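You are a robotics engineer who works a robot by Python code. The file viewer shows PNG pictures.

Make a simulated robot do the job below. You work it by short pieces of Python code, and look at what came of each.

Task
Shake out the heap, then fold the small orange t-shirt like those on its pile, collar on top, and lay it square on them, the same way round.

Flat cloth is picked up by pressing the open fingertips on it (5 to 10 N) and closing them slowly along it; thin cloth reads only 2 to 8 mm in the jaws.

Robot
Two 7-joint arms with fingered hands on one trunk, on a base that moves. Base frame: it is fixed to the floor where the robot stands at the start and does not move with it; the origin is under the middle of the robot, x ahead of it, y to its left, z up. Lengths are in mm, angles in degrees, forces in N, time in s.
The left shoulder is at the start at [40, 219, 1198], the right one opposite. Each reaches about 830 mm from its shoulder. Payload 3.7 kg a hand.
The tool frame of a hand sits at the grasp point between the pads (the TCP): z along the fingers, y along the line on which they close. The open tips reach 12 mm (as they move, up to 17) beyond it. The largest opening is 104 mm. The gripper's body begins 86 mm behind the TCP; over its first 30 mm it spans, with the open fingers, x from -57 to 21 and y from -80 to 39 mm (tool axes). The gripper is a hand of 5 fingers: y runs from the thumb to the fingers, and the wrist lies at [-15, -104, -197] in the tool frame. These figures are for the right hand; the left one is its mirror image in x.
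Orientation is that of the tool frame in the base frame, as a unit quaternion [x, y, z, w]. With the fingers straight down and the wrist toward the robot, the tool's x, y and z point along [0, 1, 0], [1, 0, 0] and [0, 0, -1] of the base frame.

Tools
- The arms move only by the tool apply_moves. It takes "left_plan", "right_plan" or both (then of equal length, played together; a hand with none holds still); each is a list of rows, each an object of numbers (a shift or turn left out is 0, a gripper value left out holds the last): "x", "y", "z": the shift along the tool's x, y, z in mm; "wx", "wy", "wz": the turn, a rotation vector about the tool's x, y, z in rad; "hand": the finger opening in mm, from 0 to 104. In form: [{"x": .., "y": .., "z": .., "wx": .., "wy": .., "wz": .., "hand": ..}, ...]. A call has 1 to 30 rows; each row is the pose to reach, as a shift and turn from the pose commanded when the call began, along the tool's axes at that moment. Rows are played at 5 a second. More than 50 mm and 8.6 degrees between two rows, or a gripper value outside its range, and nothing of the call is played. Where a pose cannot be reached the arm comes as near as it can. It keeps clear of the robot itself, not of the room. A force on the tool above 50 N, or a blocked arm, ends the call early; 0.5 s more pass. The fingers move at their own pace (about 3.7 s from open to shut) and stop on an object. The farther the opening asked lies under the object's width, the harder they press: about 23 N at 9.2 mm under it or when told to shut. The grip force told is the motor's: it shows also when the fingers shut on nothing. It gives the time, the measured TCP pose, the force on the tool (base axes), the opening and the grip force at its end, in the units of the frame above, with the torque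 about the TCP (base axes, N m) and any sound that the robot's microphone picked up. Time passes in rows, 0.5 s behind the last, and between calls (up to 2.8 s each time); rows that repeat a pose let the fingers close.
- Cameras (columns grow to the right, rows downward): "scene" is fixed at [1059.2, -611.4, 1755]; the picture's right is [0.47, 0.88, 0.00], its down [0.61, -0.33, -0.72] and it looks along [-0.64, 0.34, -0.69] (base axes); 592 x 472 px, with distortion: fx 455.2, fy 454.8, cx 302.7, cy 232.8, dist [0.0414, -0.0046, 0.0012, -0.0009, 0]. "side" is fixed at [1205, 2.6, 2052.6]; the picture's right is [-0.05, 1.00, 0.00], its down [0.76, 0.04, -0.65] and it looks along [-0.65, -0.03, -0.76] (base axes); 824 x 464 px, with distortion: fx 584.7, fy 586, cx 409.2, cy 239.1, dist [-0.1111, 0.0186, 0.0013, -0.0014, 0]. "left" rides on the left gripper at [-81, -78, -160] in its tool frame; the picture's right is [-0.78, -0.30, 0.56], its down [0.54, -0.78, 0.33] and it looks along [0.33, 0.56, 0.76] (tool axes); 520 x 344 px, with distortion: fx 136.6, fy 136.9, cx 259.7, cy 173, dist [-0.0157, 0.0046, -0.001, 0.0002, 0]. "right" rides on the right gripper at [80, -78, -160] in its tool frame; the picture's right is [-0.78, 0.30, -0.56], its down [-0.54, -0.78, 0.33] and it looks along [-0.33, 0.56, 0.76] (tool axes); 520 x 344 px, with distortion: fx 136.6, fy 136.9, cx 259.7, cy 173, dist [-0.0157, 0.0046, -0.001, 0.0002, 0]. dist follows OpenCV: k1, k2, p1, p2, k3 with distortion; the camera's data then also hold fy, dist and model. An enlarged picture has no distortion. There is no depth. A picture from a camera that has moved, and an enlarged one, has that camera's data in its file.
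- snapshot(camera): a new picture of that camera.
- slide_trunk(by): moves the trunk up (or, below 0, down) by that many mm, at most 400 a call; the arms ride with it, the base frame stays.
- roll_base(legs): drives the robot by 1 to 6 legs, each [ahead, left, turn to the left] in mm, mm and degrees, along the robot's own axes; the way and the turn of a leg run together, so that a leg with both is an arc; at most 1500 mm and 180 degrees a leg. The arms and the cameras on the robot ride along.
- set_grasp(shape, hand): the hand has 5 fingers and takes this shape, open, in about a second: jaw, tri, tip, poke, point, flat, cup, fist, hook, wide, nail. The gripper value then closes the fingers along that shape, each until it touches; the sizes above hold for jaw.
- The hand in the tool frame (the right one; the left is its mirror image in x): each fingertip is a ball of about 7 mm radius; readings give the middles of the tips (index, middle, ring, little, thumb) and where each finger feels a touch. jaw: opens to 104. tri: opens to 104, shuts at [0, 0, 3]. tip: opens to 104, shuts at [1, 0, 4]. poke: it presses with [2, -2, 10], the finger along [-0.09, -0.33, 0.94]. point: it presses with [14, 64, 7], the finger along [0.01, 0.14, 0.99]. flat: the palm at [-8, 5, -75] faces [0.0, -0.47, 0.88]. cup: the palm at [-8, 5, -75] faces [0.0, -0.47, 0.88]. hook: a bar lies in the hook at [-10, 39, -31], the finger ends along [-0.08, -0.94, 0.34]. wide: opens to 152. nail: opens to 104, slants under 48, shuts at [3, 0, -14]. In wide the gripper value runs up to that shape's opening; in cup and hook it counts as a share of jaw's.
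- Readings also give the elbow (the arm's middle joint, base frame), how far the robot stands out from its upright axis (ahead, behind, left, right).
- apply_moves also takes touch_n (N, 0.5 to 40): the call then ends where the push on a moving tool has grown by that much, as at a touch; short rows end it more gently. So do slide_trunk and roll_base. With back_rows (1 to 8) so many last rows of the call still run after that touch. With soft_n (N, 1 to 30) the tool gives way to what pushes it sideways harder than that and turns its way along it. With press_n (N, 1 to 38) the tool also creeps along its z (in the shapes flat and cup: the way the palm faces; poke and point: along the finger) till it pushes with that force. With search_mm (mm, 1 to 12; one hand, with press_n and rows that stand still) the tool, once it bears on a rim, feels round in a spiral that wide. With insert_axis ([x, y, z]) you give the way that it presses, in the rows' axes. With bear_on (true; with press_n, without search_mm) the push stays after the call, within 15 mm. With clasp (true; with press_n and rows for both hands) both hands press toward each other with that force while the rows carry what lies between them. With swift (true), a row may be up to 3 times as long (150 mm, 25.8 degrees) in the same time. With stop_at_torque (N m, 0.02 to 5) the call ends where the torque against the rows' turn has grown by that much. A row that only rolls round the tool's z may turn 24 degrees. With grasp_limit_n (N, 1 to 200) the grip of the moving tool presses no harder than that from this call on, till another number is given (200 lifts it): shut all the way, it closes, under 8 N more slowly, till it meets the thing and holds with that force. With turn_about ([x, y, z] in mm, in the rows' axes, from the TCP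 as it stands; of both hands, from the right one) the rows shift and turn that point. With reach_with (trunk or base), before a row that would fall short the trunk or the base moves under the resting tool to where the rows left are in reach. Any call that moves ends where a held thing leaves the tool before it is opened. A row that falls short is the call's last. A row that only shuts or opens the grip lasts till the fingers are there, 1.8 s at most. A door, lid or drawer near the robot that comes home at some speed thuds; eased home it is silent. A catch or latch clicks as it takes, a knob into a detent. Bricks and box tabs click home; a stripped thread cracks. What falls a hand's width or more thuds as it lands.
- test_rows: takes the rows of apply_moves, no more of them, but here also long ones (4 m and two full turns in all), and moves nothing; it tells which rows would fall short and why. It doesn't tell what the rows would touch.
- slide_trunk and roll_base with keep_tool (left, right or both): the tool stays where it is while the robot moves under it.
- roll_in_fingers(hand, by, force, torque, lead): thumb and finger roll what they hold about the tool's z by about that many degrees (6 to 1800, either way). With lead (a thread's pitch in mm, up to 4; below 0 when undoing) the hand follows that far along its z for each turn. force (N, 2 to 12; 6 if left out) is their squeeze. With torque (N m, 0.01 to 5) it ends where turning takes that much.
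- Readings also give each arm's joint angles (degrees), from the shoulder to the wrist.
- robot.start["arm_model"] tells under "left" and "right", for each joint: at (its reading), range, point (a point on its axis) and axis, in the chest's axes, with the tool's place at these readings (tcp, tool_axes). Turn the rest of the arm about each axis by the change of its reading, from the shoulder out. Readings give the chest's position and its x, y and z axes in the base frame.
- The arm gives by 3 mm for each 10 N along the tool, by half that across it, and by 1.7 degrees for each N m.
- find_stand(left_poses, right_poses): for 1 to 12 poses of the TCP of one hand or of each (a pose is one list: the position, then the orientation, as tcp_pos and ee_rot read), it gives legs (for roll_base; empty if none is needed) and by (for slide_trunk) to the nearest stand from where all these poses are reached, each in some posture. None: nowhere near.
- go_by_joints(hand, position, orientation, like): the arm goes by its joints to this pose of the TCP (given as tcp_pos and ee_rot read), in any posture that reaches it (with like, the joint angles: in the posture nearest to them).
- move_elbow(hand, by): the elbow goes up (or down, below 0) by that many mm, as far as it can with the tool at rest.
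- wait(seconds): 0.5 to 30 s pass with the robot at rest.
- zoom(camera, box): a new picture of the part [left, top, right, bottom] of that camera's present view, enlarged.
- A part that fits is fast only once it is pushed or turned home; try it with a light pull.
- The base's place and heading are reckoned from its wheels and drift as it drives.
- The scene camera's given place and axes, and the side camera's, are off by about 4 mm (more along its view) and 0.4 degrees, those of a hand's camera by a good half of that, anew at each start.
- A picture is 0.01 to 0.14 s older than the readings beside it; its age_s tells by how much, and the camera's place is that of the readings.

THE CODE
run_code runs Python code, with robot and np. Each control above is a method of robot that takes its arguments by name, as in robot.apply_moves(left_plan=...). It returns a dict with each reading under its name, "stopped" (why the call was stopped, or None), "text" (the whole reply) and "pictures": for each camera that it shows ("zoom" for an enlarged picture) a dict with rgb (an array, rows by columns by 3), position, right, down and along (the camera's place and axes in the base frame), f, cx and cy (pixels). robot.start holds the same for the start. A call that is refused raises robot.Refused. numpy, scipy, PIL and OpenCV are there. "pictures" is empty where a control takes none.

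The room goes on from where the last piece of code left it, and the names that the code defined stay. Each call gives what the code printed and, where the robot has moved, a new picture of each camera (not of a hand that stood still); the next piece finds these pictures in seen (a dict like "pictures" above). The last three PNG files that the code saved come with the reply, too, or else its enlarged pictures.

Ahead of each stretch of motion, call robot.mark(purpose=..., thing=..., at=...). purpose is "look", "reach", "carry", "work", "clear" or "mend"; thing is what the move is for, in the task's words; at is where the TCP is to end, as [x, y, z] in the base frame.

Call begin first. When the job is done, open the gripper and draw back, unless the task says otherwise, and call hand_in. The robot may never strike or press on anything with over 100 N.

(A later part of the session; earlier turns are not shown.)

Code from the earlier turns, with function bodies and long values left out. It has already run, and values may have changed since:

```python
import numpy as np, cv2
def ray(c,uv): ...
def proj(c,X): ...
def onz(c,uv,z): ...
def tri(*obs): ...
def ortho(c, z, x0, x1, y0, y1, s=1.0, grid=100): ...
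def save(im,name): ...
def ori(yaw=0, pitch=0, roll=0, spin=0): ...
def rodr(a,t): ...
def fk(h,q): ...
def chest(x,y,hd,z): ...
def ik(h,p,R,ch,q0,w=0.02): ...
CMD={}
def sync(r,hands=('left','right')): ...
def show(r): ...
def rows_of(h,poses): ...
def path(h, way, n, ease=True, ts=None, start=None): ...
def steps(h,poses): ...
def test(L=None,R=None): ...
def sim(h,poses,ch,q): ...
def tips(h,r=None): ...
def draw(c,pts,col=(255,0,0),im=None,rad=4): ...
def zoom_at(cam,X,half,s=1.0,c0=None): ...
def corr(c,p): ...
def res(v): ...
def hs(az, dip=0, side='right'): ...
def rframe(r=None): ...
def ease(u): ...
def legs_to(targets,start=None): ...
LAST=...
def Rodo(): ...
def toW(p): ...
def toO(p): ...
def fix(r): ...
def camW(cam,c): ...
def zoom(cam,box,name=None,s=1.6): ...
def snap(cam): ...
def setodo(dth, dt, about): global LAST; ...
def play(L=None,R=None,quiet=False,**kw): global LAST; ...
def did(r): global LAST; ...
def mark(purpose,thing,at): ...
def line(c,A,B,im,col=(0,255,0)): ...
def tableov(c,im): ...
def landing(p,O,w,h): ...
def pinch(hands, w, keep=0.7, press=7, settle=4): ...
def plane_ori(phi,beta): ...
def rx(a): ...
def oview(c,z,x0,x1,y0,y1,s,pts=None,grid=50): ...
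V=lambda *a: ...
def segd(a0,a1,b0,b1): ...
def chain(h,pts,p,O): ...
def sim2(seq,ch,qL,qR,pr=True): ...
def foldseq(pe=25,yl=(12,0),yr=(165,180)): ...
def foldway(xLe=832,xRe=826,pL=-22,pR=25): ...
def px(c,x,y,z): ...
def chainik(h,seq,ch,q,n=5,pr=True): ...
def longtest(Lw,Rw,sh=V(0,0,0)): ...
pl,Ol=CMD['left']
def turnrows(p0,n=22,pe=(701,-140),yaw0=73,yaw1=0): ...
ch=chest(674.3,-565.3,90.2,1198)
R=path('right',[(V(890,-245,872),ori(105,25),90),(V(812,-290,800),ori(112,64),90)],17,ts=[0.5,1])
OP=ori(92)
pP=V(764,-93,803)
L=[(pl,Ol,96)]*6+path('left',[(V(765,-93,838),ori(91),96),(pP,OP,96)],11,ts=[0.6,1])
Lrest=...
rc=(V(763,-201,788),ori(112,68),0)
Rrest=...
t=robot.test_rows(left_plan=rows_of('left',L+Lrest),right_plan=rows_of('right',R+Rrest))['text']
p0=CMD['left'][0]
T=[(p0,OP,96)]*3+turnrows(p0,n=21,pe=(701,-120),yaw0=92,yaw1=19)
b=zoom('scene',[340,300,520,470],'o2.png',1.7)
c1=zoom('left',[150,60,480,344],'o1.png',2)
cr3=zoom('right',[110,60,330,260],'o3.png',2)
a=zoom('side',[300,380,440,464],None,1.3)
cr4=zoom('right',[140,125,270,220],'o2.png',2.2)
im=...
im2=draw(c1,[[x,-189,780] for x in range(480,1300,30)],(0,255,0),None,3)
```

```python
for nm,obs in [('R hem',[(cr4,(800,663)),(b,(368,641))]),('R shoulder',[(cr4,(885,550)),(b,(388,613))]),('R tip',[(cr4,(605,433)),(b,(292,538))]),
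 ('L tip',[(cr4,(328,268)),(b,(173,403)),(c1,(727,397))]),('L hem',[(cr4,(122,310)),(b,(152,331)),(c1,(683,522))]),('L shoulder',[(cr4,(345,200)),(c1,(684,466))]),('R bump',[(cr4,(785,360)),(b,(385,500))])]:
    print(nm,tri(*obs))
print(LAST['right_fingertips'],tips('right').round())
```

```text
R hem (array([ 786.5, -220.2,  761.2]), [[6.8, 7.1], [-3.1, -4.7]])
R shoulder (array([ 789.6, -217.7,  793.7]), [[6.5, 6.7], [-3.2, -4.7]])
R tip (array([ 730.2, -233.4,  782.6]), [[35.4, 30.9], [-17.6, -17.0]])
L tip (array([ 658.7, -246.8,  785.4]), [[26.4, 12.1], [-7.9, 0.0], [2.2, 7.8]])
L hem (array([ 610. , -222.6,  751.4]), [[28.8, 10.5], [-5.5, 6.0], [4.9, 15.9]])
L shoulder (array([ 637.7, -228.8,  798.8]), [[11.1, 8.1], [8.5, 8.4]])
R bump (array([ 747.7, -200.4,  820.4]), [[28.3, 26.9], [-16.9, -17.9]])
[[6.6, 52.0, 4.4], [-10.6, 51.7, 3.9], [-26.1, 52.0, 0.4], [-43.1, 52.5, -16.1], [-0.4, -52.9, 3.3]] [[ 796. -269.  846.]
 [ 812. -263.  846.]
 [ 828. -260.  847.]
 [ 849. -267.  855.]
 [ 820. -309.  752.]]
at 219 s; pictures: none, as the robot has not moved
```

```python
print('R tips in scene',proj(b,tips('right')[:3]).round(),' L tips',proj(b,tips('left')[[0,1,4]]).round())
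def by_thumb(t,O,w): return np.array(t,float)-O.apply([0,-(w/2+7),3])
def clamprows(x,y,O,z0=729,z1=781,w0=104,wend=8):
    ws=list(np.arange(w0-5.6,wend,-5.6))
    out=[]
    for w in ws:
        s=(w0-w)/(w0-wend); out.append((by_thumb([x,y,z0+(z1-z0)*min(1,s*1.25)],O,w),O,float(w)))
    pe=by_thumb([x,y,z1],O,wend)
    return out+[(pe,O,0)]*2
ORc=ori(112,76)
sync(LAST); pl,Ol=CMD['left']
Ls=path('left',[(pl+V(0,-12,0),Ol,96)],4)
Ra=path('right',[(by_thumb([783,-265,729],ORc,104),ORc,104),(by_thumb([756,-207,729],ORc,104),ORc,104)],9)
Rc=clamprows(756,-207,ORc)
print(len(Ra),len(Rc),steps('right',Ra))
t=robot.test_rows(left_plan=rows_of('left',[Ls[-1]]*(len(Ra)+len(Rc))),right_plan=rows_of('right',Ra+Rc))['text']; print(t)
sim('right',Ra+Rc,ch,LAST['right_joint angles'])
```

```text
R tips in scene [[315. 625.]
 [350. 653.]
 [380. 682.]]  L tips [[528. 434.]
 [552. 411.]
 [351. 289.]]
9 19 (np.float64(16.6), np.float64(3.1))
every row is in reach
left fingertips at the last pose, as now bent (base frame): [[782.0, -138.0, 792.0], [772.0, -123.0, 790.0], [767.0, -108.0, 794.0], [761.0, -93.0, 811.0], [675.0, -167.0, 791.0]]
right fingertips at the last pose, as now bent (base frame): [[765.0, -213.0, 840.0], [781.0, -207.0, 841.0], [798.0, -205.0, 841.0], [818.0, -213.0, 845.0], [781.0, -236.0, 739.0]]
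2 [ 793. -273.  790.] err 0.0 [  1.  44. -82.  94.  64.  78. -42.] elb [1099. -517.  957.]
5 [ 768. -235.  787.] err 0.0 [  6.  37. -81.  85.  62.  79. -38.] elb [1066. -496.  934.]
8 [ 752. -196.  787.] err 0.0 [ 10.  33. -80.  82.  64.  75. -37.] elb [1050. -476.  927.]
11 [ 753. -198.  790.] err 0.0 [ 10.  34. -80.  83.  64.  75. -37.] elb [1053. -477.  929.]
14 [ 753. -200.  793.] err 0.0 [  9.  34. -80.  84.  64.  75. -38.] elb [1056. -479.  930.]
17 [ 754. -202.  797.] err 0.0 [  9.  35. -80.  85.  64.  75. -39.] elb [1058. -480.  932.]
20 [ 755. -204.  800.] err 0.0 [  9.  35. -80.  86.  64.  75. -39.] elb [1061. -481.  933.]
23 [ 756. -206.  798.] err 0.0 [  9.  35. -80.  86.  64.  75. -39.] elb [1061. -482.  933.]
26 [ 756. -207.  792.] err 0.0 [  9.  35. -80.  85.  64.  76. -38.] elb [1058. -482.  931.]
27 [ 756. -207.  792.] err 0.0 [  9.  35. -80.  85.  64.  76. -38.] elb [1058. -482.  931.]
at 219 s; pictures: scene, side
```

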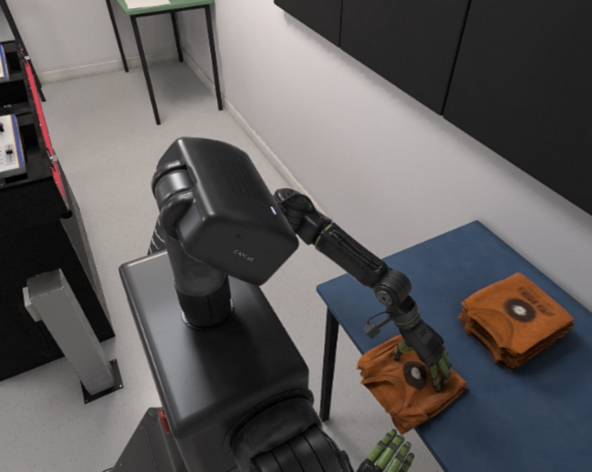

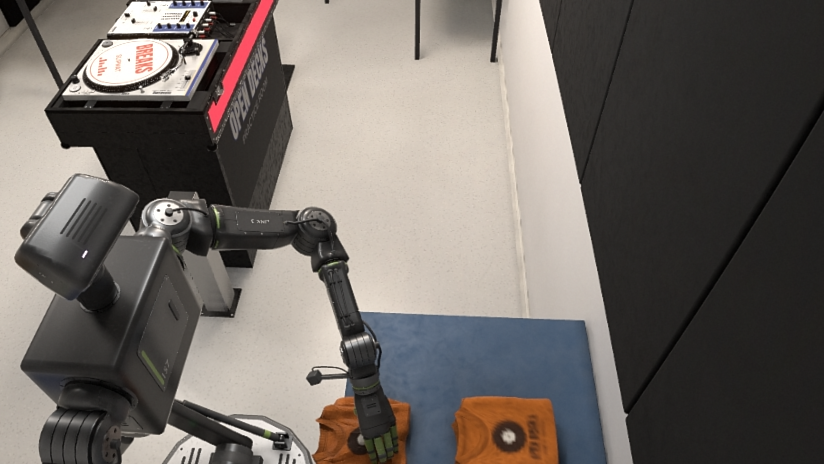

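```python
Ls=path('left',[(pl+V(0,-14,0),Ol,96)],4)
r=play(L=Ls,press_n=6,bear_on=True,quiet=True); print(r['left_tcp_pos'],r['left_force'])
mark('reach','small orange t-shirt (right shoulder and hem, all layers)',[756,-209,792])
Ra=path('right',[(by_thumb([783,-272,726],ORc,104),ORc,104),(by_thumb([756,-210,727],ORc,104),ORc,104)],10)
r=play(R=Ra)
b=zoom('scene',[340,330,480,470],'o2.png',1.7); cr4=zoom('right',[150,110,330,270],'o1.png',2)
c1=zoom('left',[270,60,430,260],'o3.png',2)
print(tips('right').round())
```

```text
[702.1, -133.1, 797.4] [-0.1, 1.1, 5.6]
t 223.0 stopped None base [674.2, -565.2, 90.2] chest z 1198.4 out [510.0, 320.0, 410.0, 450.0]
  left [702.0, -133.2, 797.4] F [0.0, 0.9, 5.6] w 92.2 g 0.1 q [63.7, 26.0, -93.5, 93.7, 64.7, -39.7, 0.5] elb [334.0, -263.0, 1068.0]
  right [751.5, -199.6, 783.9] F [-0.4, 2.1, 0.2] w 104.0 g 0.0 q [8.2, 32.9, -78.3, 81.9, 62.1, 74.6, -36.7] elb [1049.0, -483.0, 926.0]
   ["right joints allow a turn about the tool's z of: [160.0, -290.0]"]
[[ 739. -186.  839.]
 [ 754. -179.  840.]
 [ 771. -176.  842.]
 [ 793. -187.  842.]
 [ 756. -211.  727.]]
at 223 s; pictures: scene, right, left, side, o2.png, o1.png, o3.png
```

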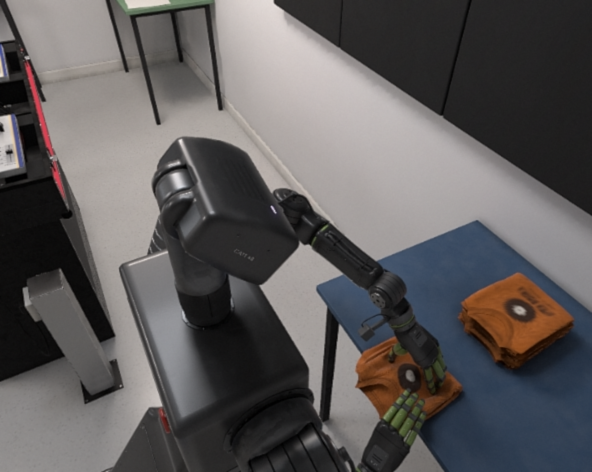

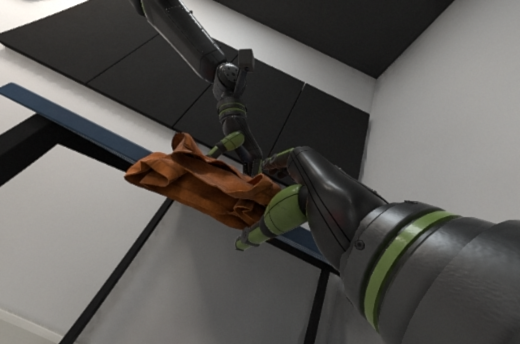

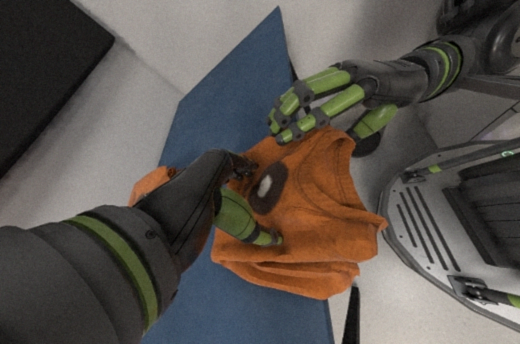

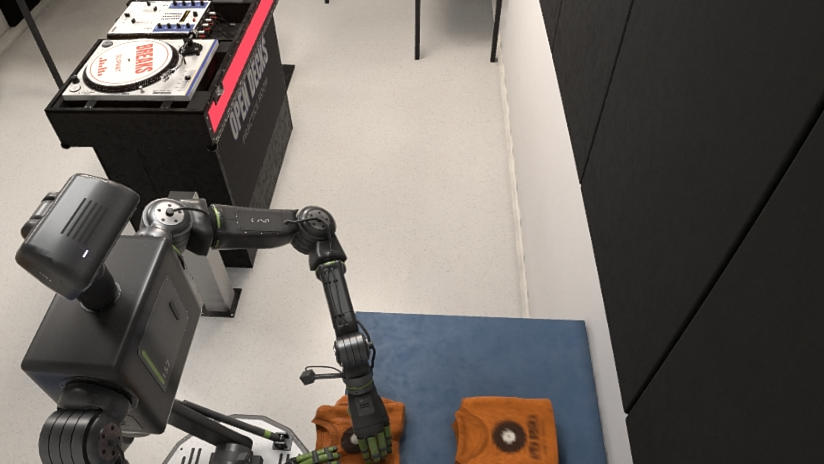

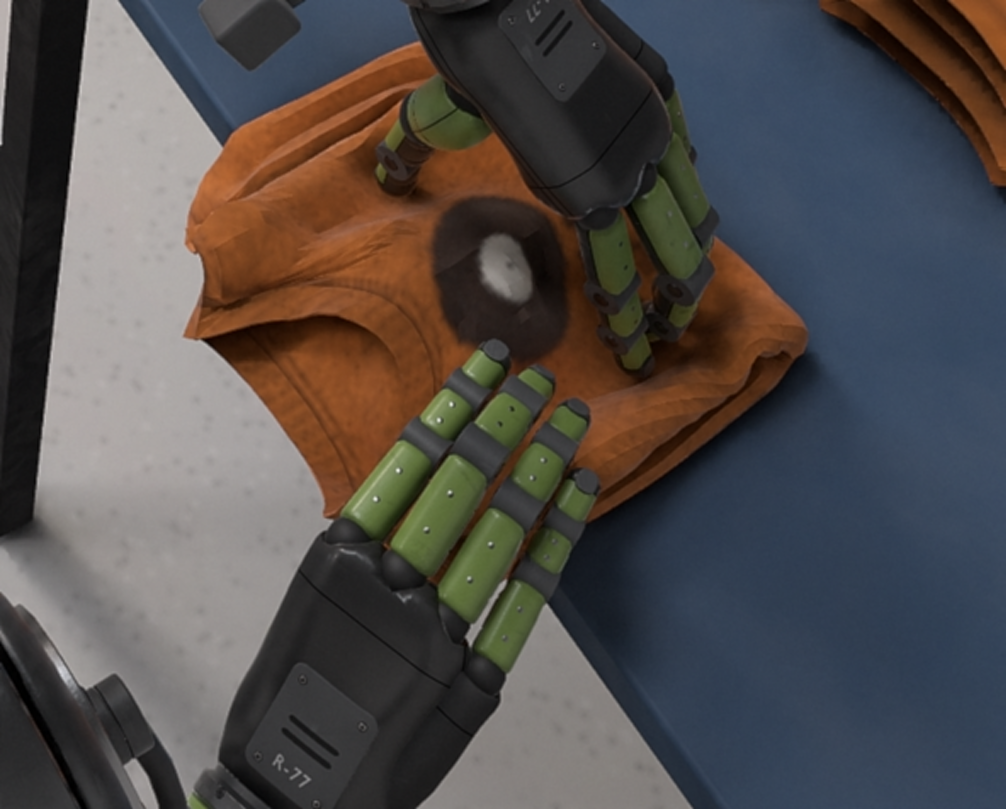

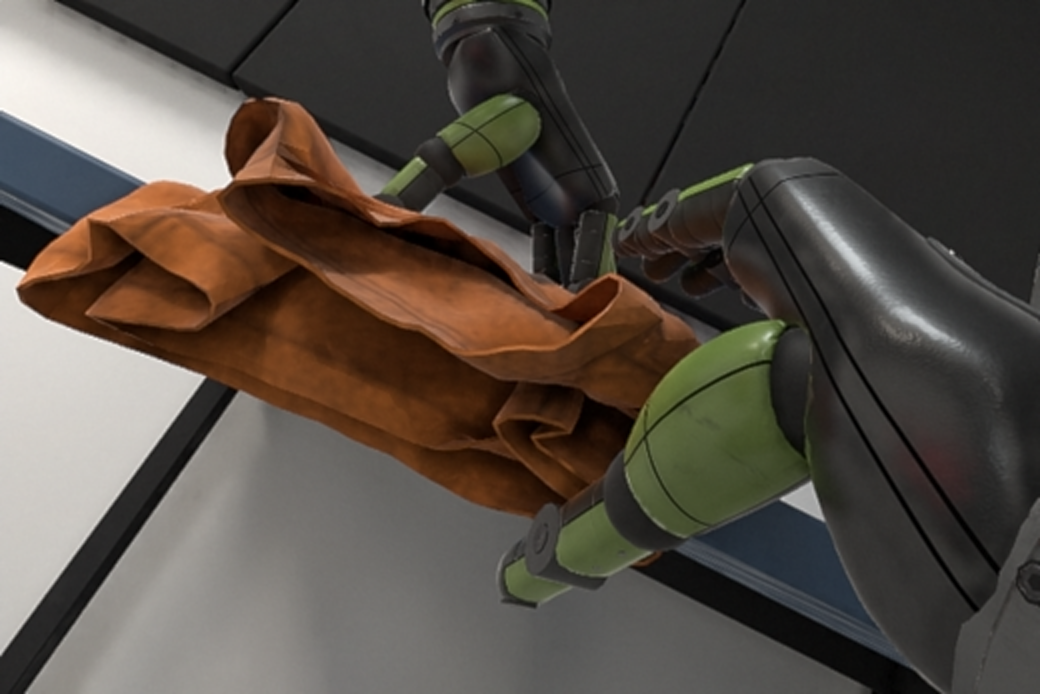

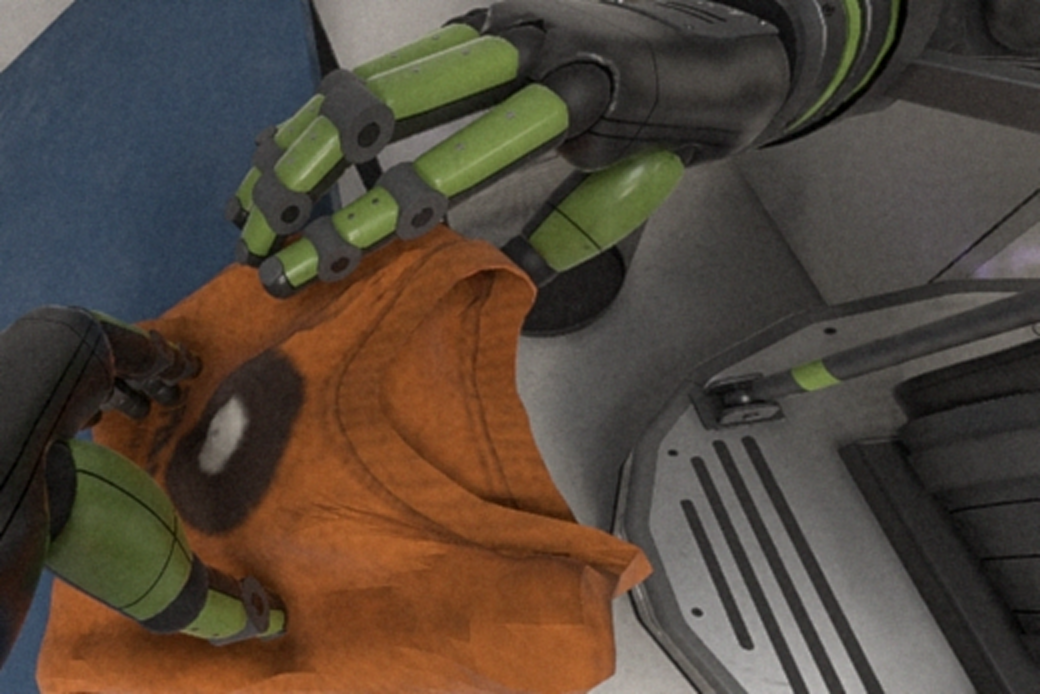

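```python
print('R index true',tri((b,(491,358)),(c1,(283,274))),'reported',tips('right')[0].round(1))
Rc=clamprows(757,-209,ORc,z0=727)
mark('reach','small orange t-shirt (clamp right shoulder and hem)',Rc[-1][0])
r=play(R=Rc,touch_n=6)
b=zoom('scene',[340,330,480,470],'o2.png',1.7); cr4=zoom('right',[150,110,330,270],'o1.png',2)
c1=zoom('left',[270,60,430,320],'o3.png',2)
print(tips('right').round())
```

```text
R index true (array([ 746.4, -189.6,  846. ]), [[-4.5, 3.0], [-6.2, 0.6]]) reported [ 739.3 -185.8  839.1]
t 228.1 stopped None base [674.2, -565.3, 90.2] chest z 1198.4 out [510.0, 320.0, 410.0, 460.0]
  left [702.0, -133.5, 797.3] F [0.1, 0.3, 5.5] w 89.9 g 0.0 q [63.7, 26.0, -93.5, 93.7, 64.8, -39.6, 0.4] elb [334.0, -263.0, 1068.0]
  right [756.9, -209.1, 791.2] F [-0.5, 2.6, 1.6] w 7.7 g 22.4 q [7.8, 34.9, -79.4, 84.8, 62.6, 75.3, -38.1] elb [1059.0, -486.0, 931.0]
   ["right joints allow a turn about the tool's z of: [160.0, -280.0]"]
[[ 751. -205.  801.]
 [ 764. -199.  800.]
 [ 782. -194.  798.]
 [ 801. -202.  801.]
 [ 757. -210.  784.]]
at 229 s; pictures: scene, right, side, o2.png, o1.png, o3.png
```

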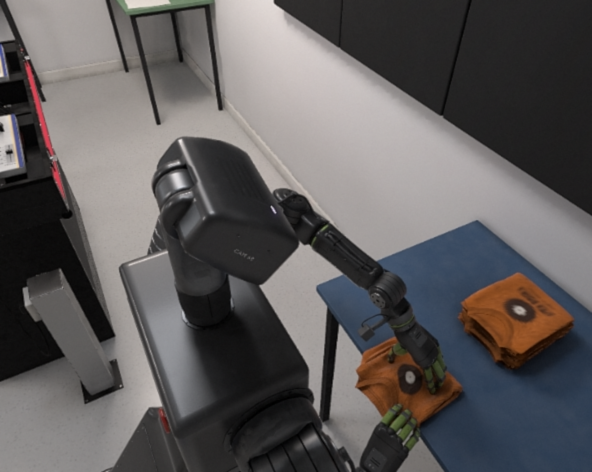

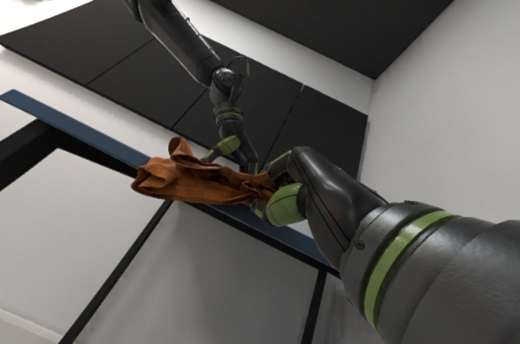

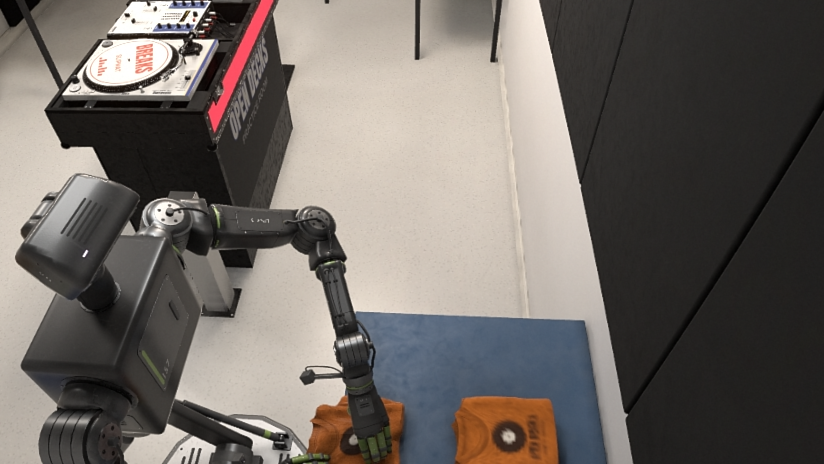

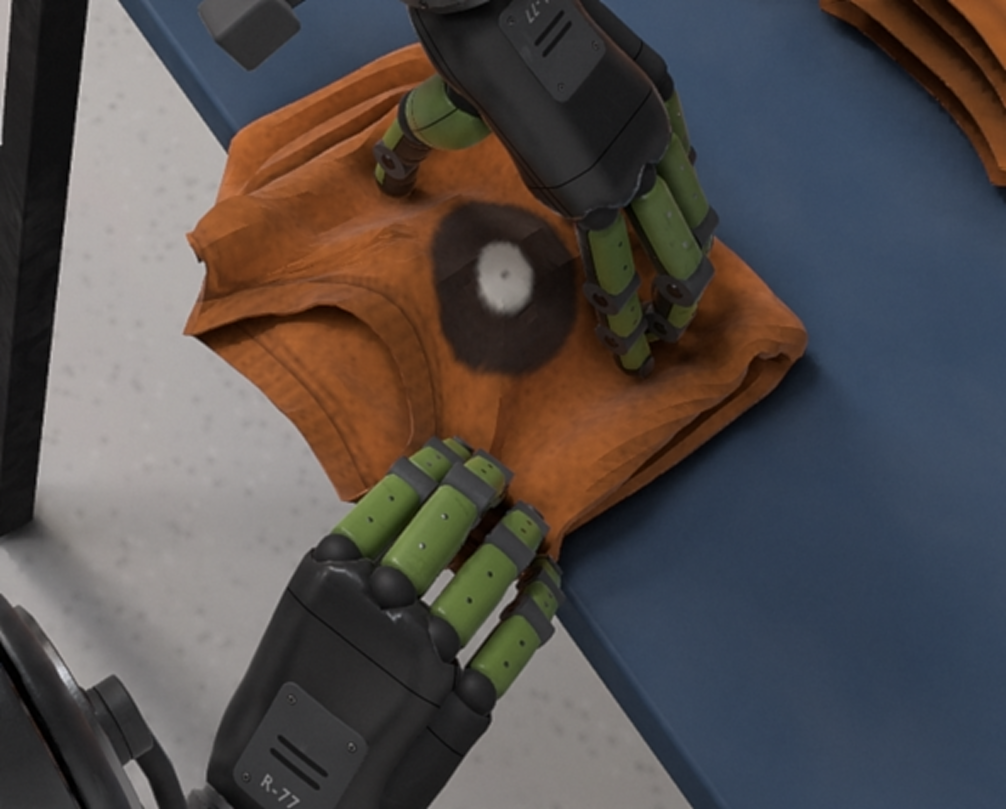

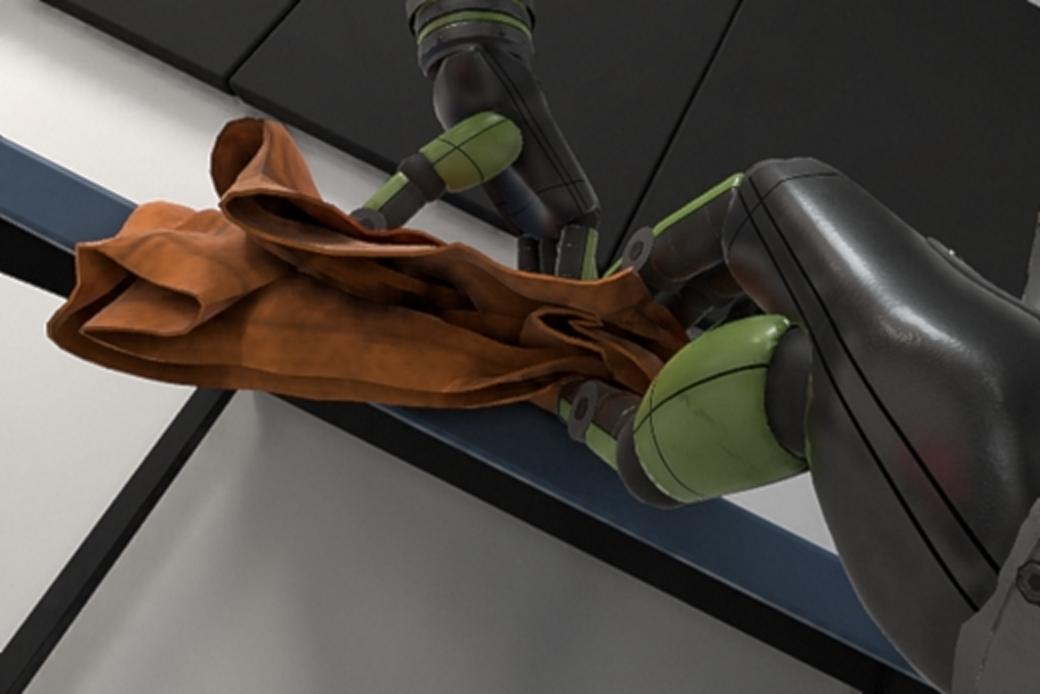

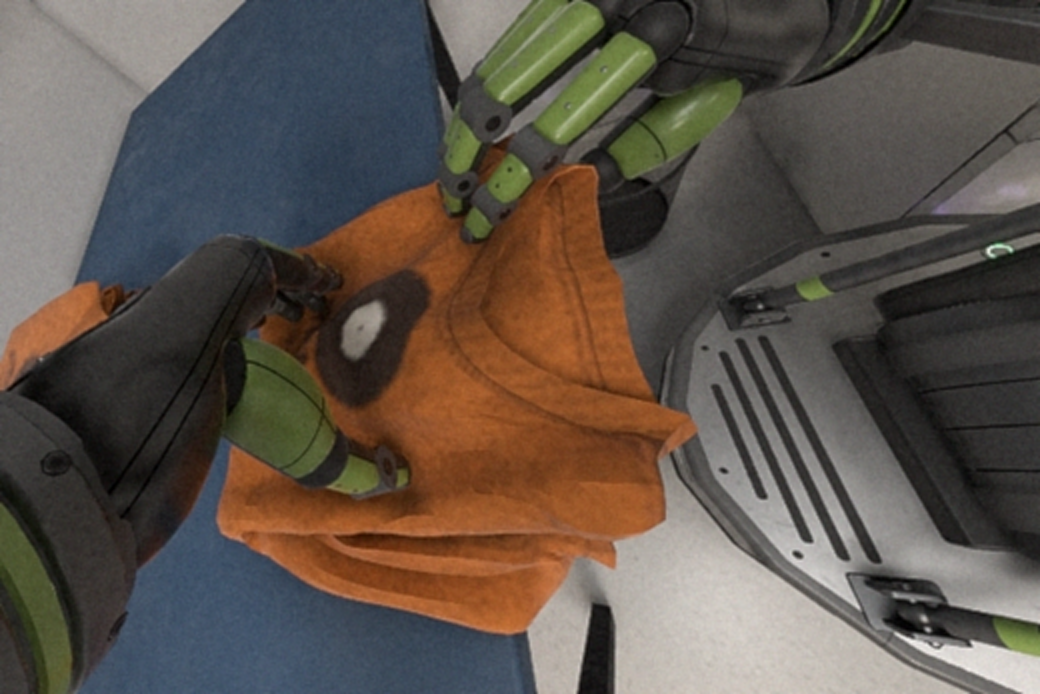

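```python
sync(LAST); pl,Ol=CMD['left']; pr,Or=CMD['right']
OLc=ori(68,76)
rdy=by_thumb([612,-280,716],OLc,104); print(rdy)
L=path('left',[(pl+V(-2,-2,42),Ol,100),(V(650,-185,880),ori(45,14),104),(V(603,-262,850),ori(66,48),104),(rdy,OLc,104)],22,ts=[0.13,0.4,0.72,1])
Lrest=[(by_thumb([642,-197,720],OLc,104),OLc,104),(V(642,-207,792),OLc,0),(V(642,-150,1020),ori(68,60),0),(V(642,215,1020),ori(68,60),0),(V(642,110,868),ori(68,55),0)]
Rrest=[(pr,Or,0)]*(len(L)+2)+[(V(757,-150,1020),ori(112,60),0),(V(757,215,1020),ori(112,60),0),(V(757,110,868),ori(112,55),0)]
print(steps('left',L))
t=robot.test_rows(left_plan=rows_of('left',L+Lrest),right_plan=rows_of('right',Rrest))['text']; print('\n'.join(l for l in t.split('\n') if 'fingertips' not in l))
sim('left',L,ch,LAST['left_joint angles'])
for p,O,g in L[::2]: print(np.round(p),landing(p,O,g,'left')[[0,3]].round().tolist())
```

```text
[ 616.25646916 -269.46486913  773.97321354]
(np.float64(21.4), np.float64(7.2))
every row is in reach
2 [ 701. -135.  829.] err 0.0 [ 67.  27. -92.  97.  67. -43.   1.] elb [ 329. -261. 1083.]
5 [ 689. -146.  859.] err 0.0 [ 63.  33. -87. 108.  52. -45.  19.] elb [ 297. -282. 1076.]
8 [ 653. -182.  880.] err 0.0 [ 49.  43. -79. 127.  24. -53.  43.] elb [ 251. -342. 1043.]
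11 [ 620. -229.  871.] err 0.0 [ 19.  51. -72. 137. -26. -48.  65.] elb [ 219. -454.  999.]
14 [ 603. -262.  849.] err 0.0 [ -1.  49. -73. 127. -81. -52. 101.] elb [ 227. -527.  977.]
17 [ 605. -268.  817.] err 0.0 [   0.   43.  -79.  107. -107.  -64.  124.] elb [ 253. -524.  953.]
20 [ 613. -269.  782.] err 0.0 [   2.   34.  -82.   87. -119.  -77.  136.] elb [ 296. -516.  924.]
21 [ 616. -269.  774.] err 0.0 [   2.   31.  -82.   82. -121.  -80.  139.] elb [ 309. -514.  917.]
[ 702. -134.  806.] [[758.0, -121.0, 803.0], [648.0, -152.0, 803.0]]
[ 701. -135.  829.] [[757.0, -122.0, 825.0], [647.0, -153.0, 825.0]]
[ 697. -139.  849.] [[753.0, -121.0, 848.0], [643.0, -162.0, 843.0]]
[ 677. -156.  869.] [[730.0, -129.0, 872.0], [629.0, -188.0, 858.0]]
[ 653. -182.  880.] [[699.0, -146.0, 889.0], [611.0, -221.0, 863.0]]
[ 631. -212.  876.] [[671.0, -172.0, 897.0], [598.0, -252.0, 849.0]]
[ 611. -245.  864.] [[642.0, -206.0, 896.0], [587.0, -284.0, 826.0]]
[ 603. -262.  849.] [[626.0, -226.0, 891.0], [588.0, -296.0, 803.0]]
[ 604. -266.  829.] [[623.0, -237.0, 877.0], [593.0, -292.0, 777.0]]
[ 607. -269.  804.] [[623.0, -246.0, 857.0], [599.0, -287.0, 749.0]]
[ 613. -269.  782.] [[627.0, -253.0, 838.0], [608.0, -282.0, 725.0]]
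at 231 s; pictures: scene, side
```

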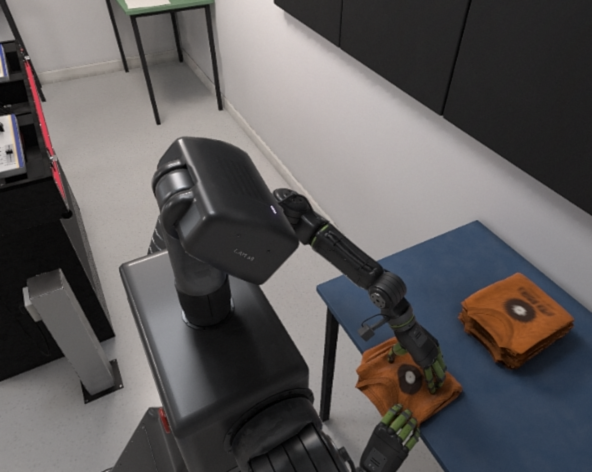

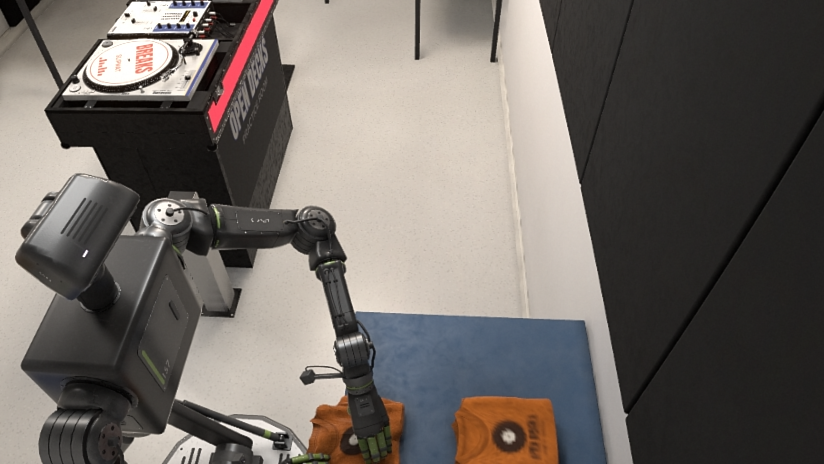

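```python
mark('reach','small orange t-shirt (left shoulder and hem, all layers)',[642,-207,792])
r=play(L=L)
b=zoom('scene',[330,320,480,470],'o2.png',1.7); cr4=zoom('right',[140,100,320,260],'o3.png',2)
c1=zoom('left',[200,100,400,280],'o1.png',2.2)
print(tips('left').round())
```

```text
t 236.3 stopped None base [674.2, -565.3, 90.2] chest z 1197.9 out [380.0, 320.0, 440.0, 460.0]
  left [615.1, -271.2, 770.8] F [0.4, -0.6, -0.4] w 97.6 g 0.1 q [0.5, 31.0, -79.7, 81.9, -122.9, -79.4, 139.1] elb [308.0, -520.0, 916.0]
  right [757.1, -210.1, 791.3] F [-0.3, 2.5, 0.8] w 5.4 g 22.9 q [7.8, 35.0, -79.4, 85.0, 62.7, 75.3, -38.2] elb [1059.0, -486.0, 930.0]
   ["left joints allow a turn about the tool's z of: [140.0, -60.0]"]
[[ 627. -258.  825.]
 [ 612. -250.  827.]
 [ 596. -247.  828.]
 [ 575. -260.  830.]
 [ 611. -285.  713.]]
at 237 s; pictures: scene, left, side, o2.png, o3.png, o1.png
```

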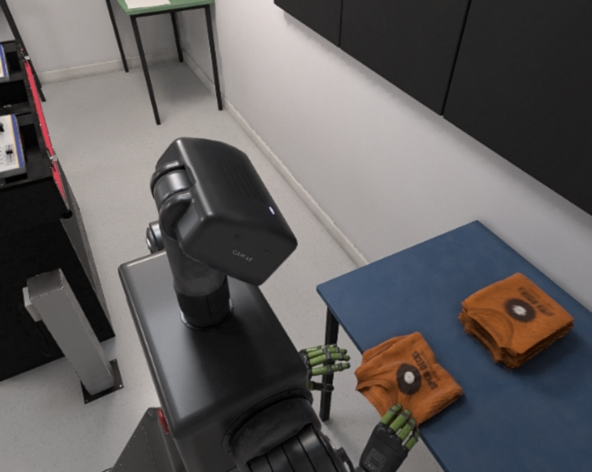

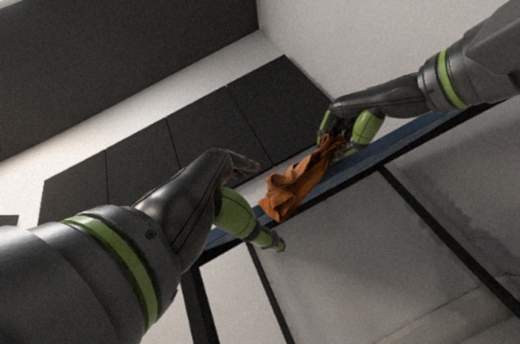

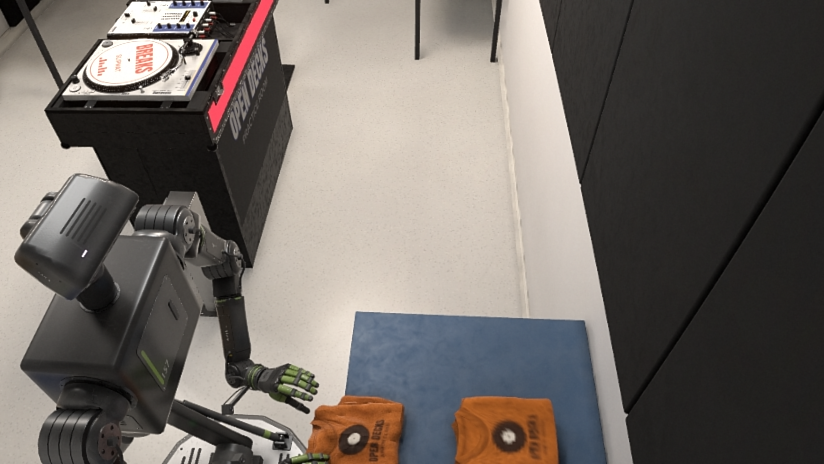

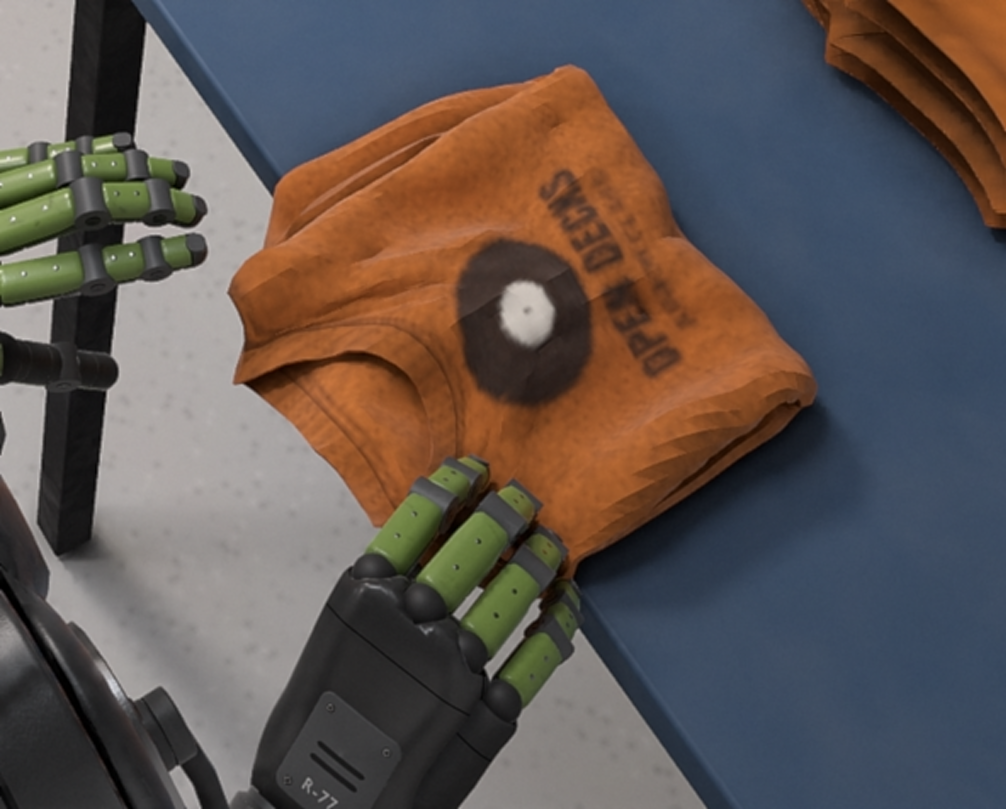

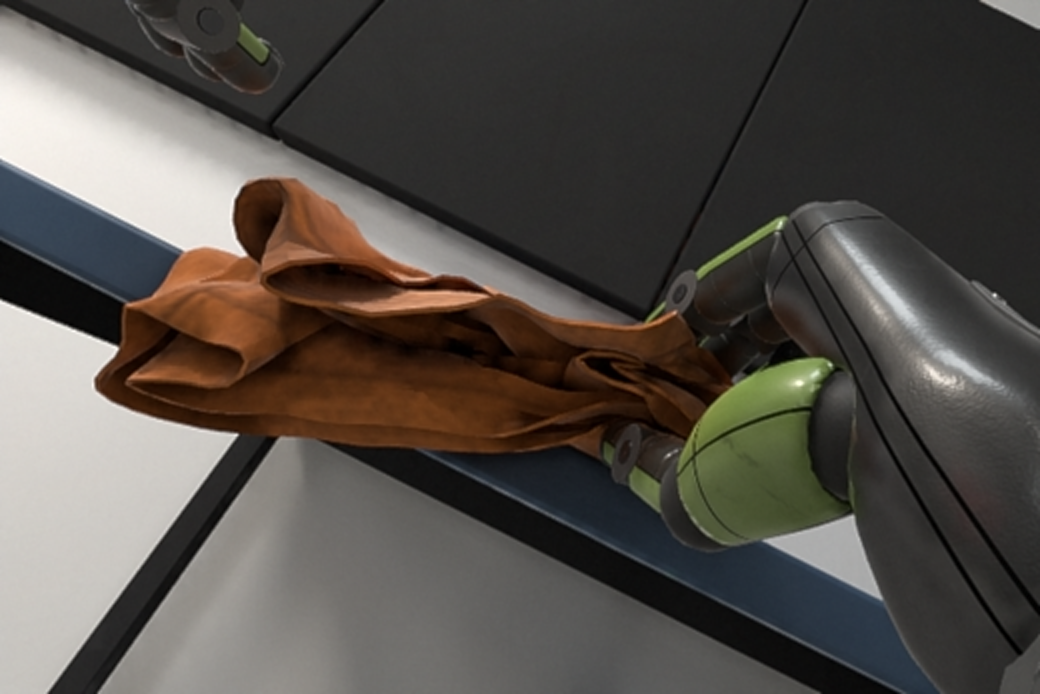

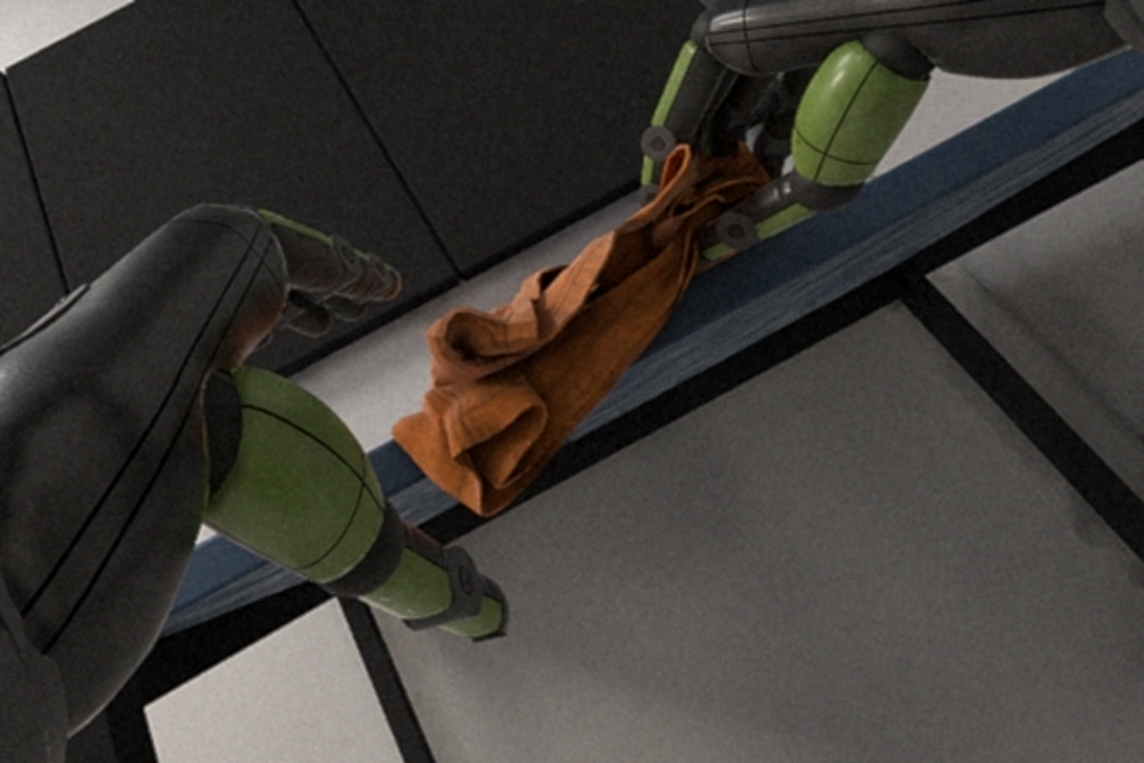

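```python
a=zoom('side',[270,350,440,464],None,1.3)
for nm,obs in [('L hem',[(c1,(487,515)),(cr4,(97,385))]),('flap cnr',[(c1,(452,456)),(cr4,(126,305))]),('flap cnr2',[(c1,(497,488)),(cr4,(128,385))]),('edge kink',[(c1,(394,432)),(cr4,(185,252))]),('kink b',[(c1,(394,432)),(b,(280,182))]),('tube top',[(c1,(455,311)),(cr4,(265,180))]),('tube b',[(c1,(430,335)),(b,(230,291))]),('L tip',[(cr4,(266,283)),(b,(236,383))])]:
    print(nm,tri(*obs))
print('L thumb seen', proj(b,tips('left')[[0,4]]).round(), 'R in Lcam',proj(c1,tips('right')[[0,4]]).round())
# where does the table edge lie for the left camera? draw lower edge for several y
im=c1['rgb'].copy()
for y,z,col in ((-189,780,(0,255,0)),(-189,755,(255,255,0)),(-150,755,(0,255,255)),(-150,735,(255,0,255))):
    im=draw(c1,[[x,y,z] for x in range(480,1100,30)],col,im,3)
save(im,'o1.png'); save(oview(a,790,540,770,-290,0,3),'o2.png'); print(c1['position'])
```

```text
L hem (array([ 621.9, -229.6,  731. ]), [[-0.7, -1.0], [-1.0, 1.5]])
flap cnr (array([ 620.5, -239.6,  753.5]), [[1.9, 2.8], [2.6, -4.3]])
flap cnr2 (array([ 630.2, -232.6,  736.3]), [[2.0, 2.7], [2.6, -4.3]])
edge kink (array([ 602.4, -212.9,  775.7]), [[2.2, 3.6], [2.8, -5.1]])
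kink b (array([ 598.3, -191.6,  782.1]), [[-4.5, 0.3], [2.7, 4.2]])
tube top (array([ 645.3, -265.2,  794.5]), [[3.3, 5.7], [4.2, -8.6]])
tube b (array([ 635.8, -246.2,  798.3]), [[4.5, -0.3], [-2.3, -3.7]])
L tip (array([ 660.6, -257.9,  770.8]), [[8.8, 6.8], [-5.1, -2.8]])
L thumb seen [[198. 249.]
 [109. 378.]] R in Lcam [[651. 244.]
 [694. 262.]]
[ 624.0087692  -461.95377628  733.5       ]
at 239 s; pictures: o1.png, o2.png
```

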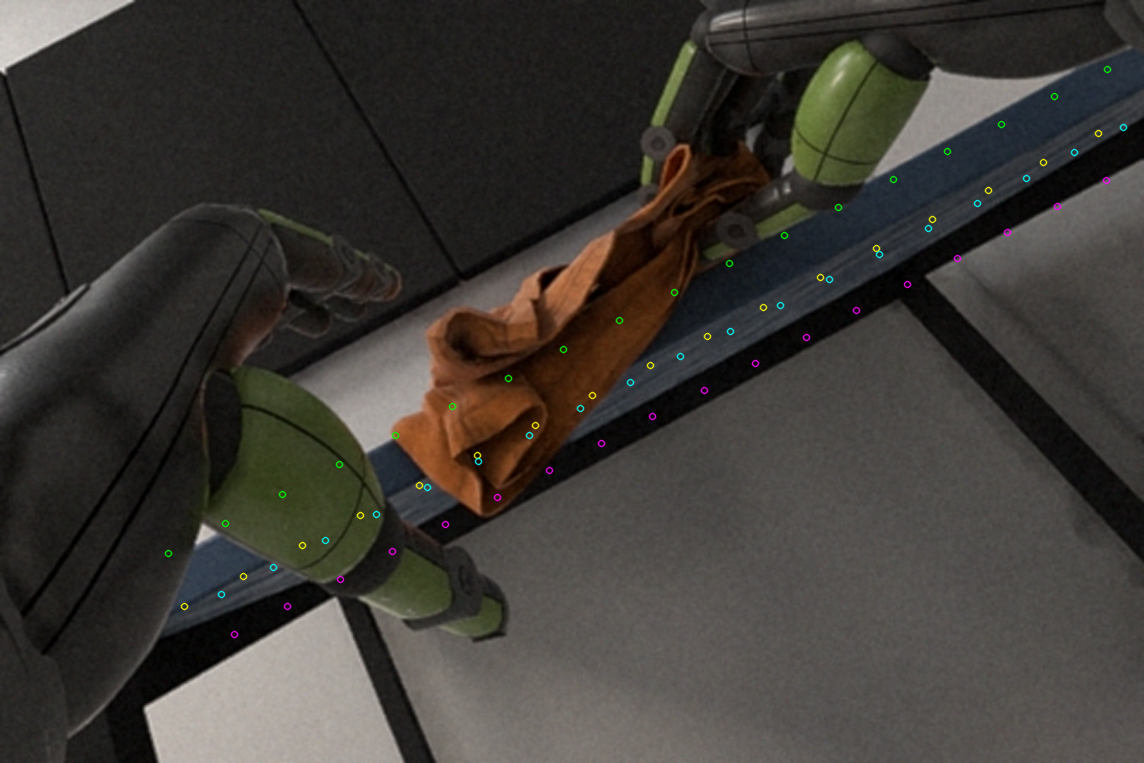

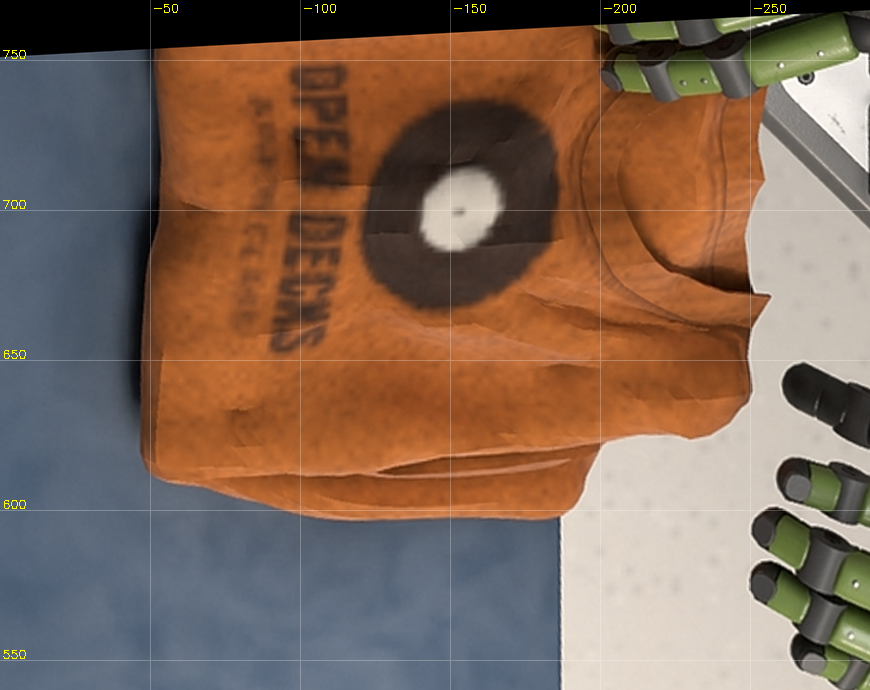

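```python
sync(LAST)
La=path('left',[(by_thumb([630,-243,713],OLc,104),OLc,104),(by_thumb([642,-207,721],OLc,104),OLc,104)],7)
r=play(L=La,quiet=True); print(r['left_force'],r['left_grip_width'],tips('left').round())
Lc=clamprows(642,-208,OLc,z0=721,z1=783,w0=102)
r=play(L=Lc,touch_n=6)
b=zoom('scene',[330,320,480,470],'o2.png',1.7); cr4=zoom('right',[110,90,320,260],'o3.png',2)
c1=zoom('left',[200,70,440,280],'o1.png',2.2)
print(tips('left').round())
```

```text
[0.3, -0.5, -0.3] 97.6 [[ 658. -183.  834.]
 [ 643. -175.  836.]
 [ 628. -172.  837.]
 [ 607. -184.  837.]
 [ 643. -209.  721.]]
t 247.2 stopped None base [674.2, -565.3, 90.2] chest z 1197.9 out [380.0, 320.0, 430.0, 460.0]
  left [642.1, -207.8, 795.2] F [0.1, -0.1, 0.2] w 0.0 g 4.2 q [6.8, 28.0, -77.2, 83.5, -118.8, -71.7, 137.9] elb [323.0, -488.0, 912.0]
  right [757.2, -209.9, 791.2] F [-0.4, 2.3, 0.8] w 5.4 g 23.1 q [7.8, 35.0, -79.4, 85.0, 62.7, 75.3, -38.2] elb [1059.0, -486.0, 930.0]
   ["left joints allow a turn about the tool's z of: [140.0, -70.0]"]
[[ 651. -205.  800.]
 [ 635. -199.  799.]
 [ 618. -197.  797.]
 [ 598. -201.  802.]
 [ 642. -208.  778.]]
at 248 s; pictures: scene, left, side, o2.png, o3.png, o1.png
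```

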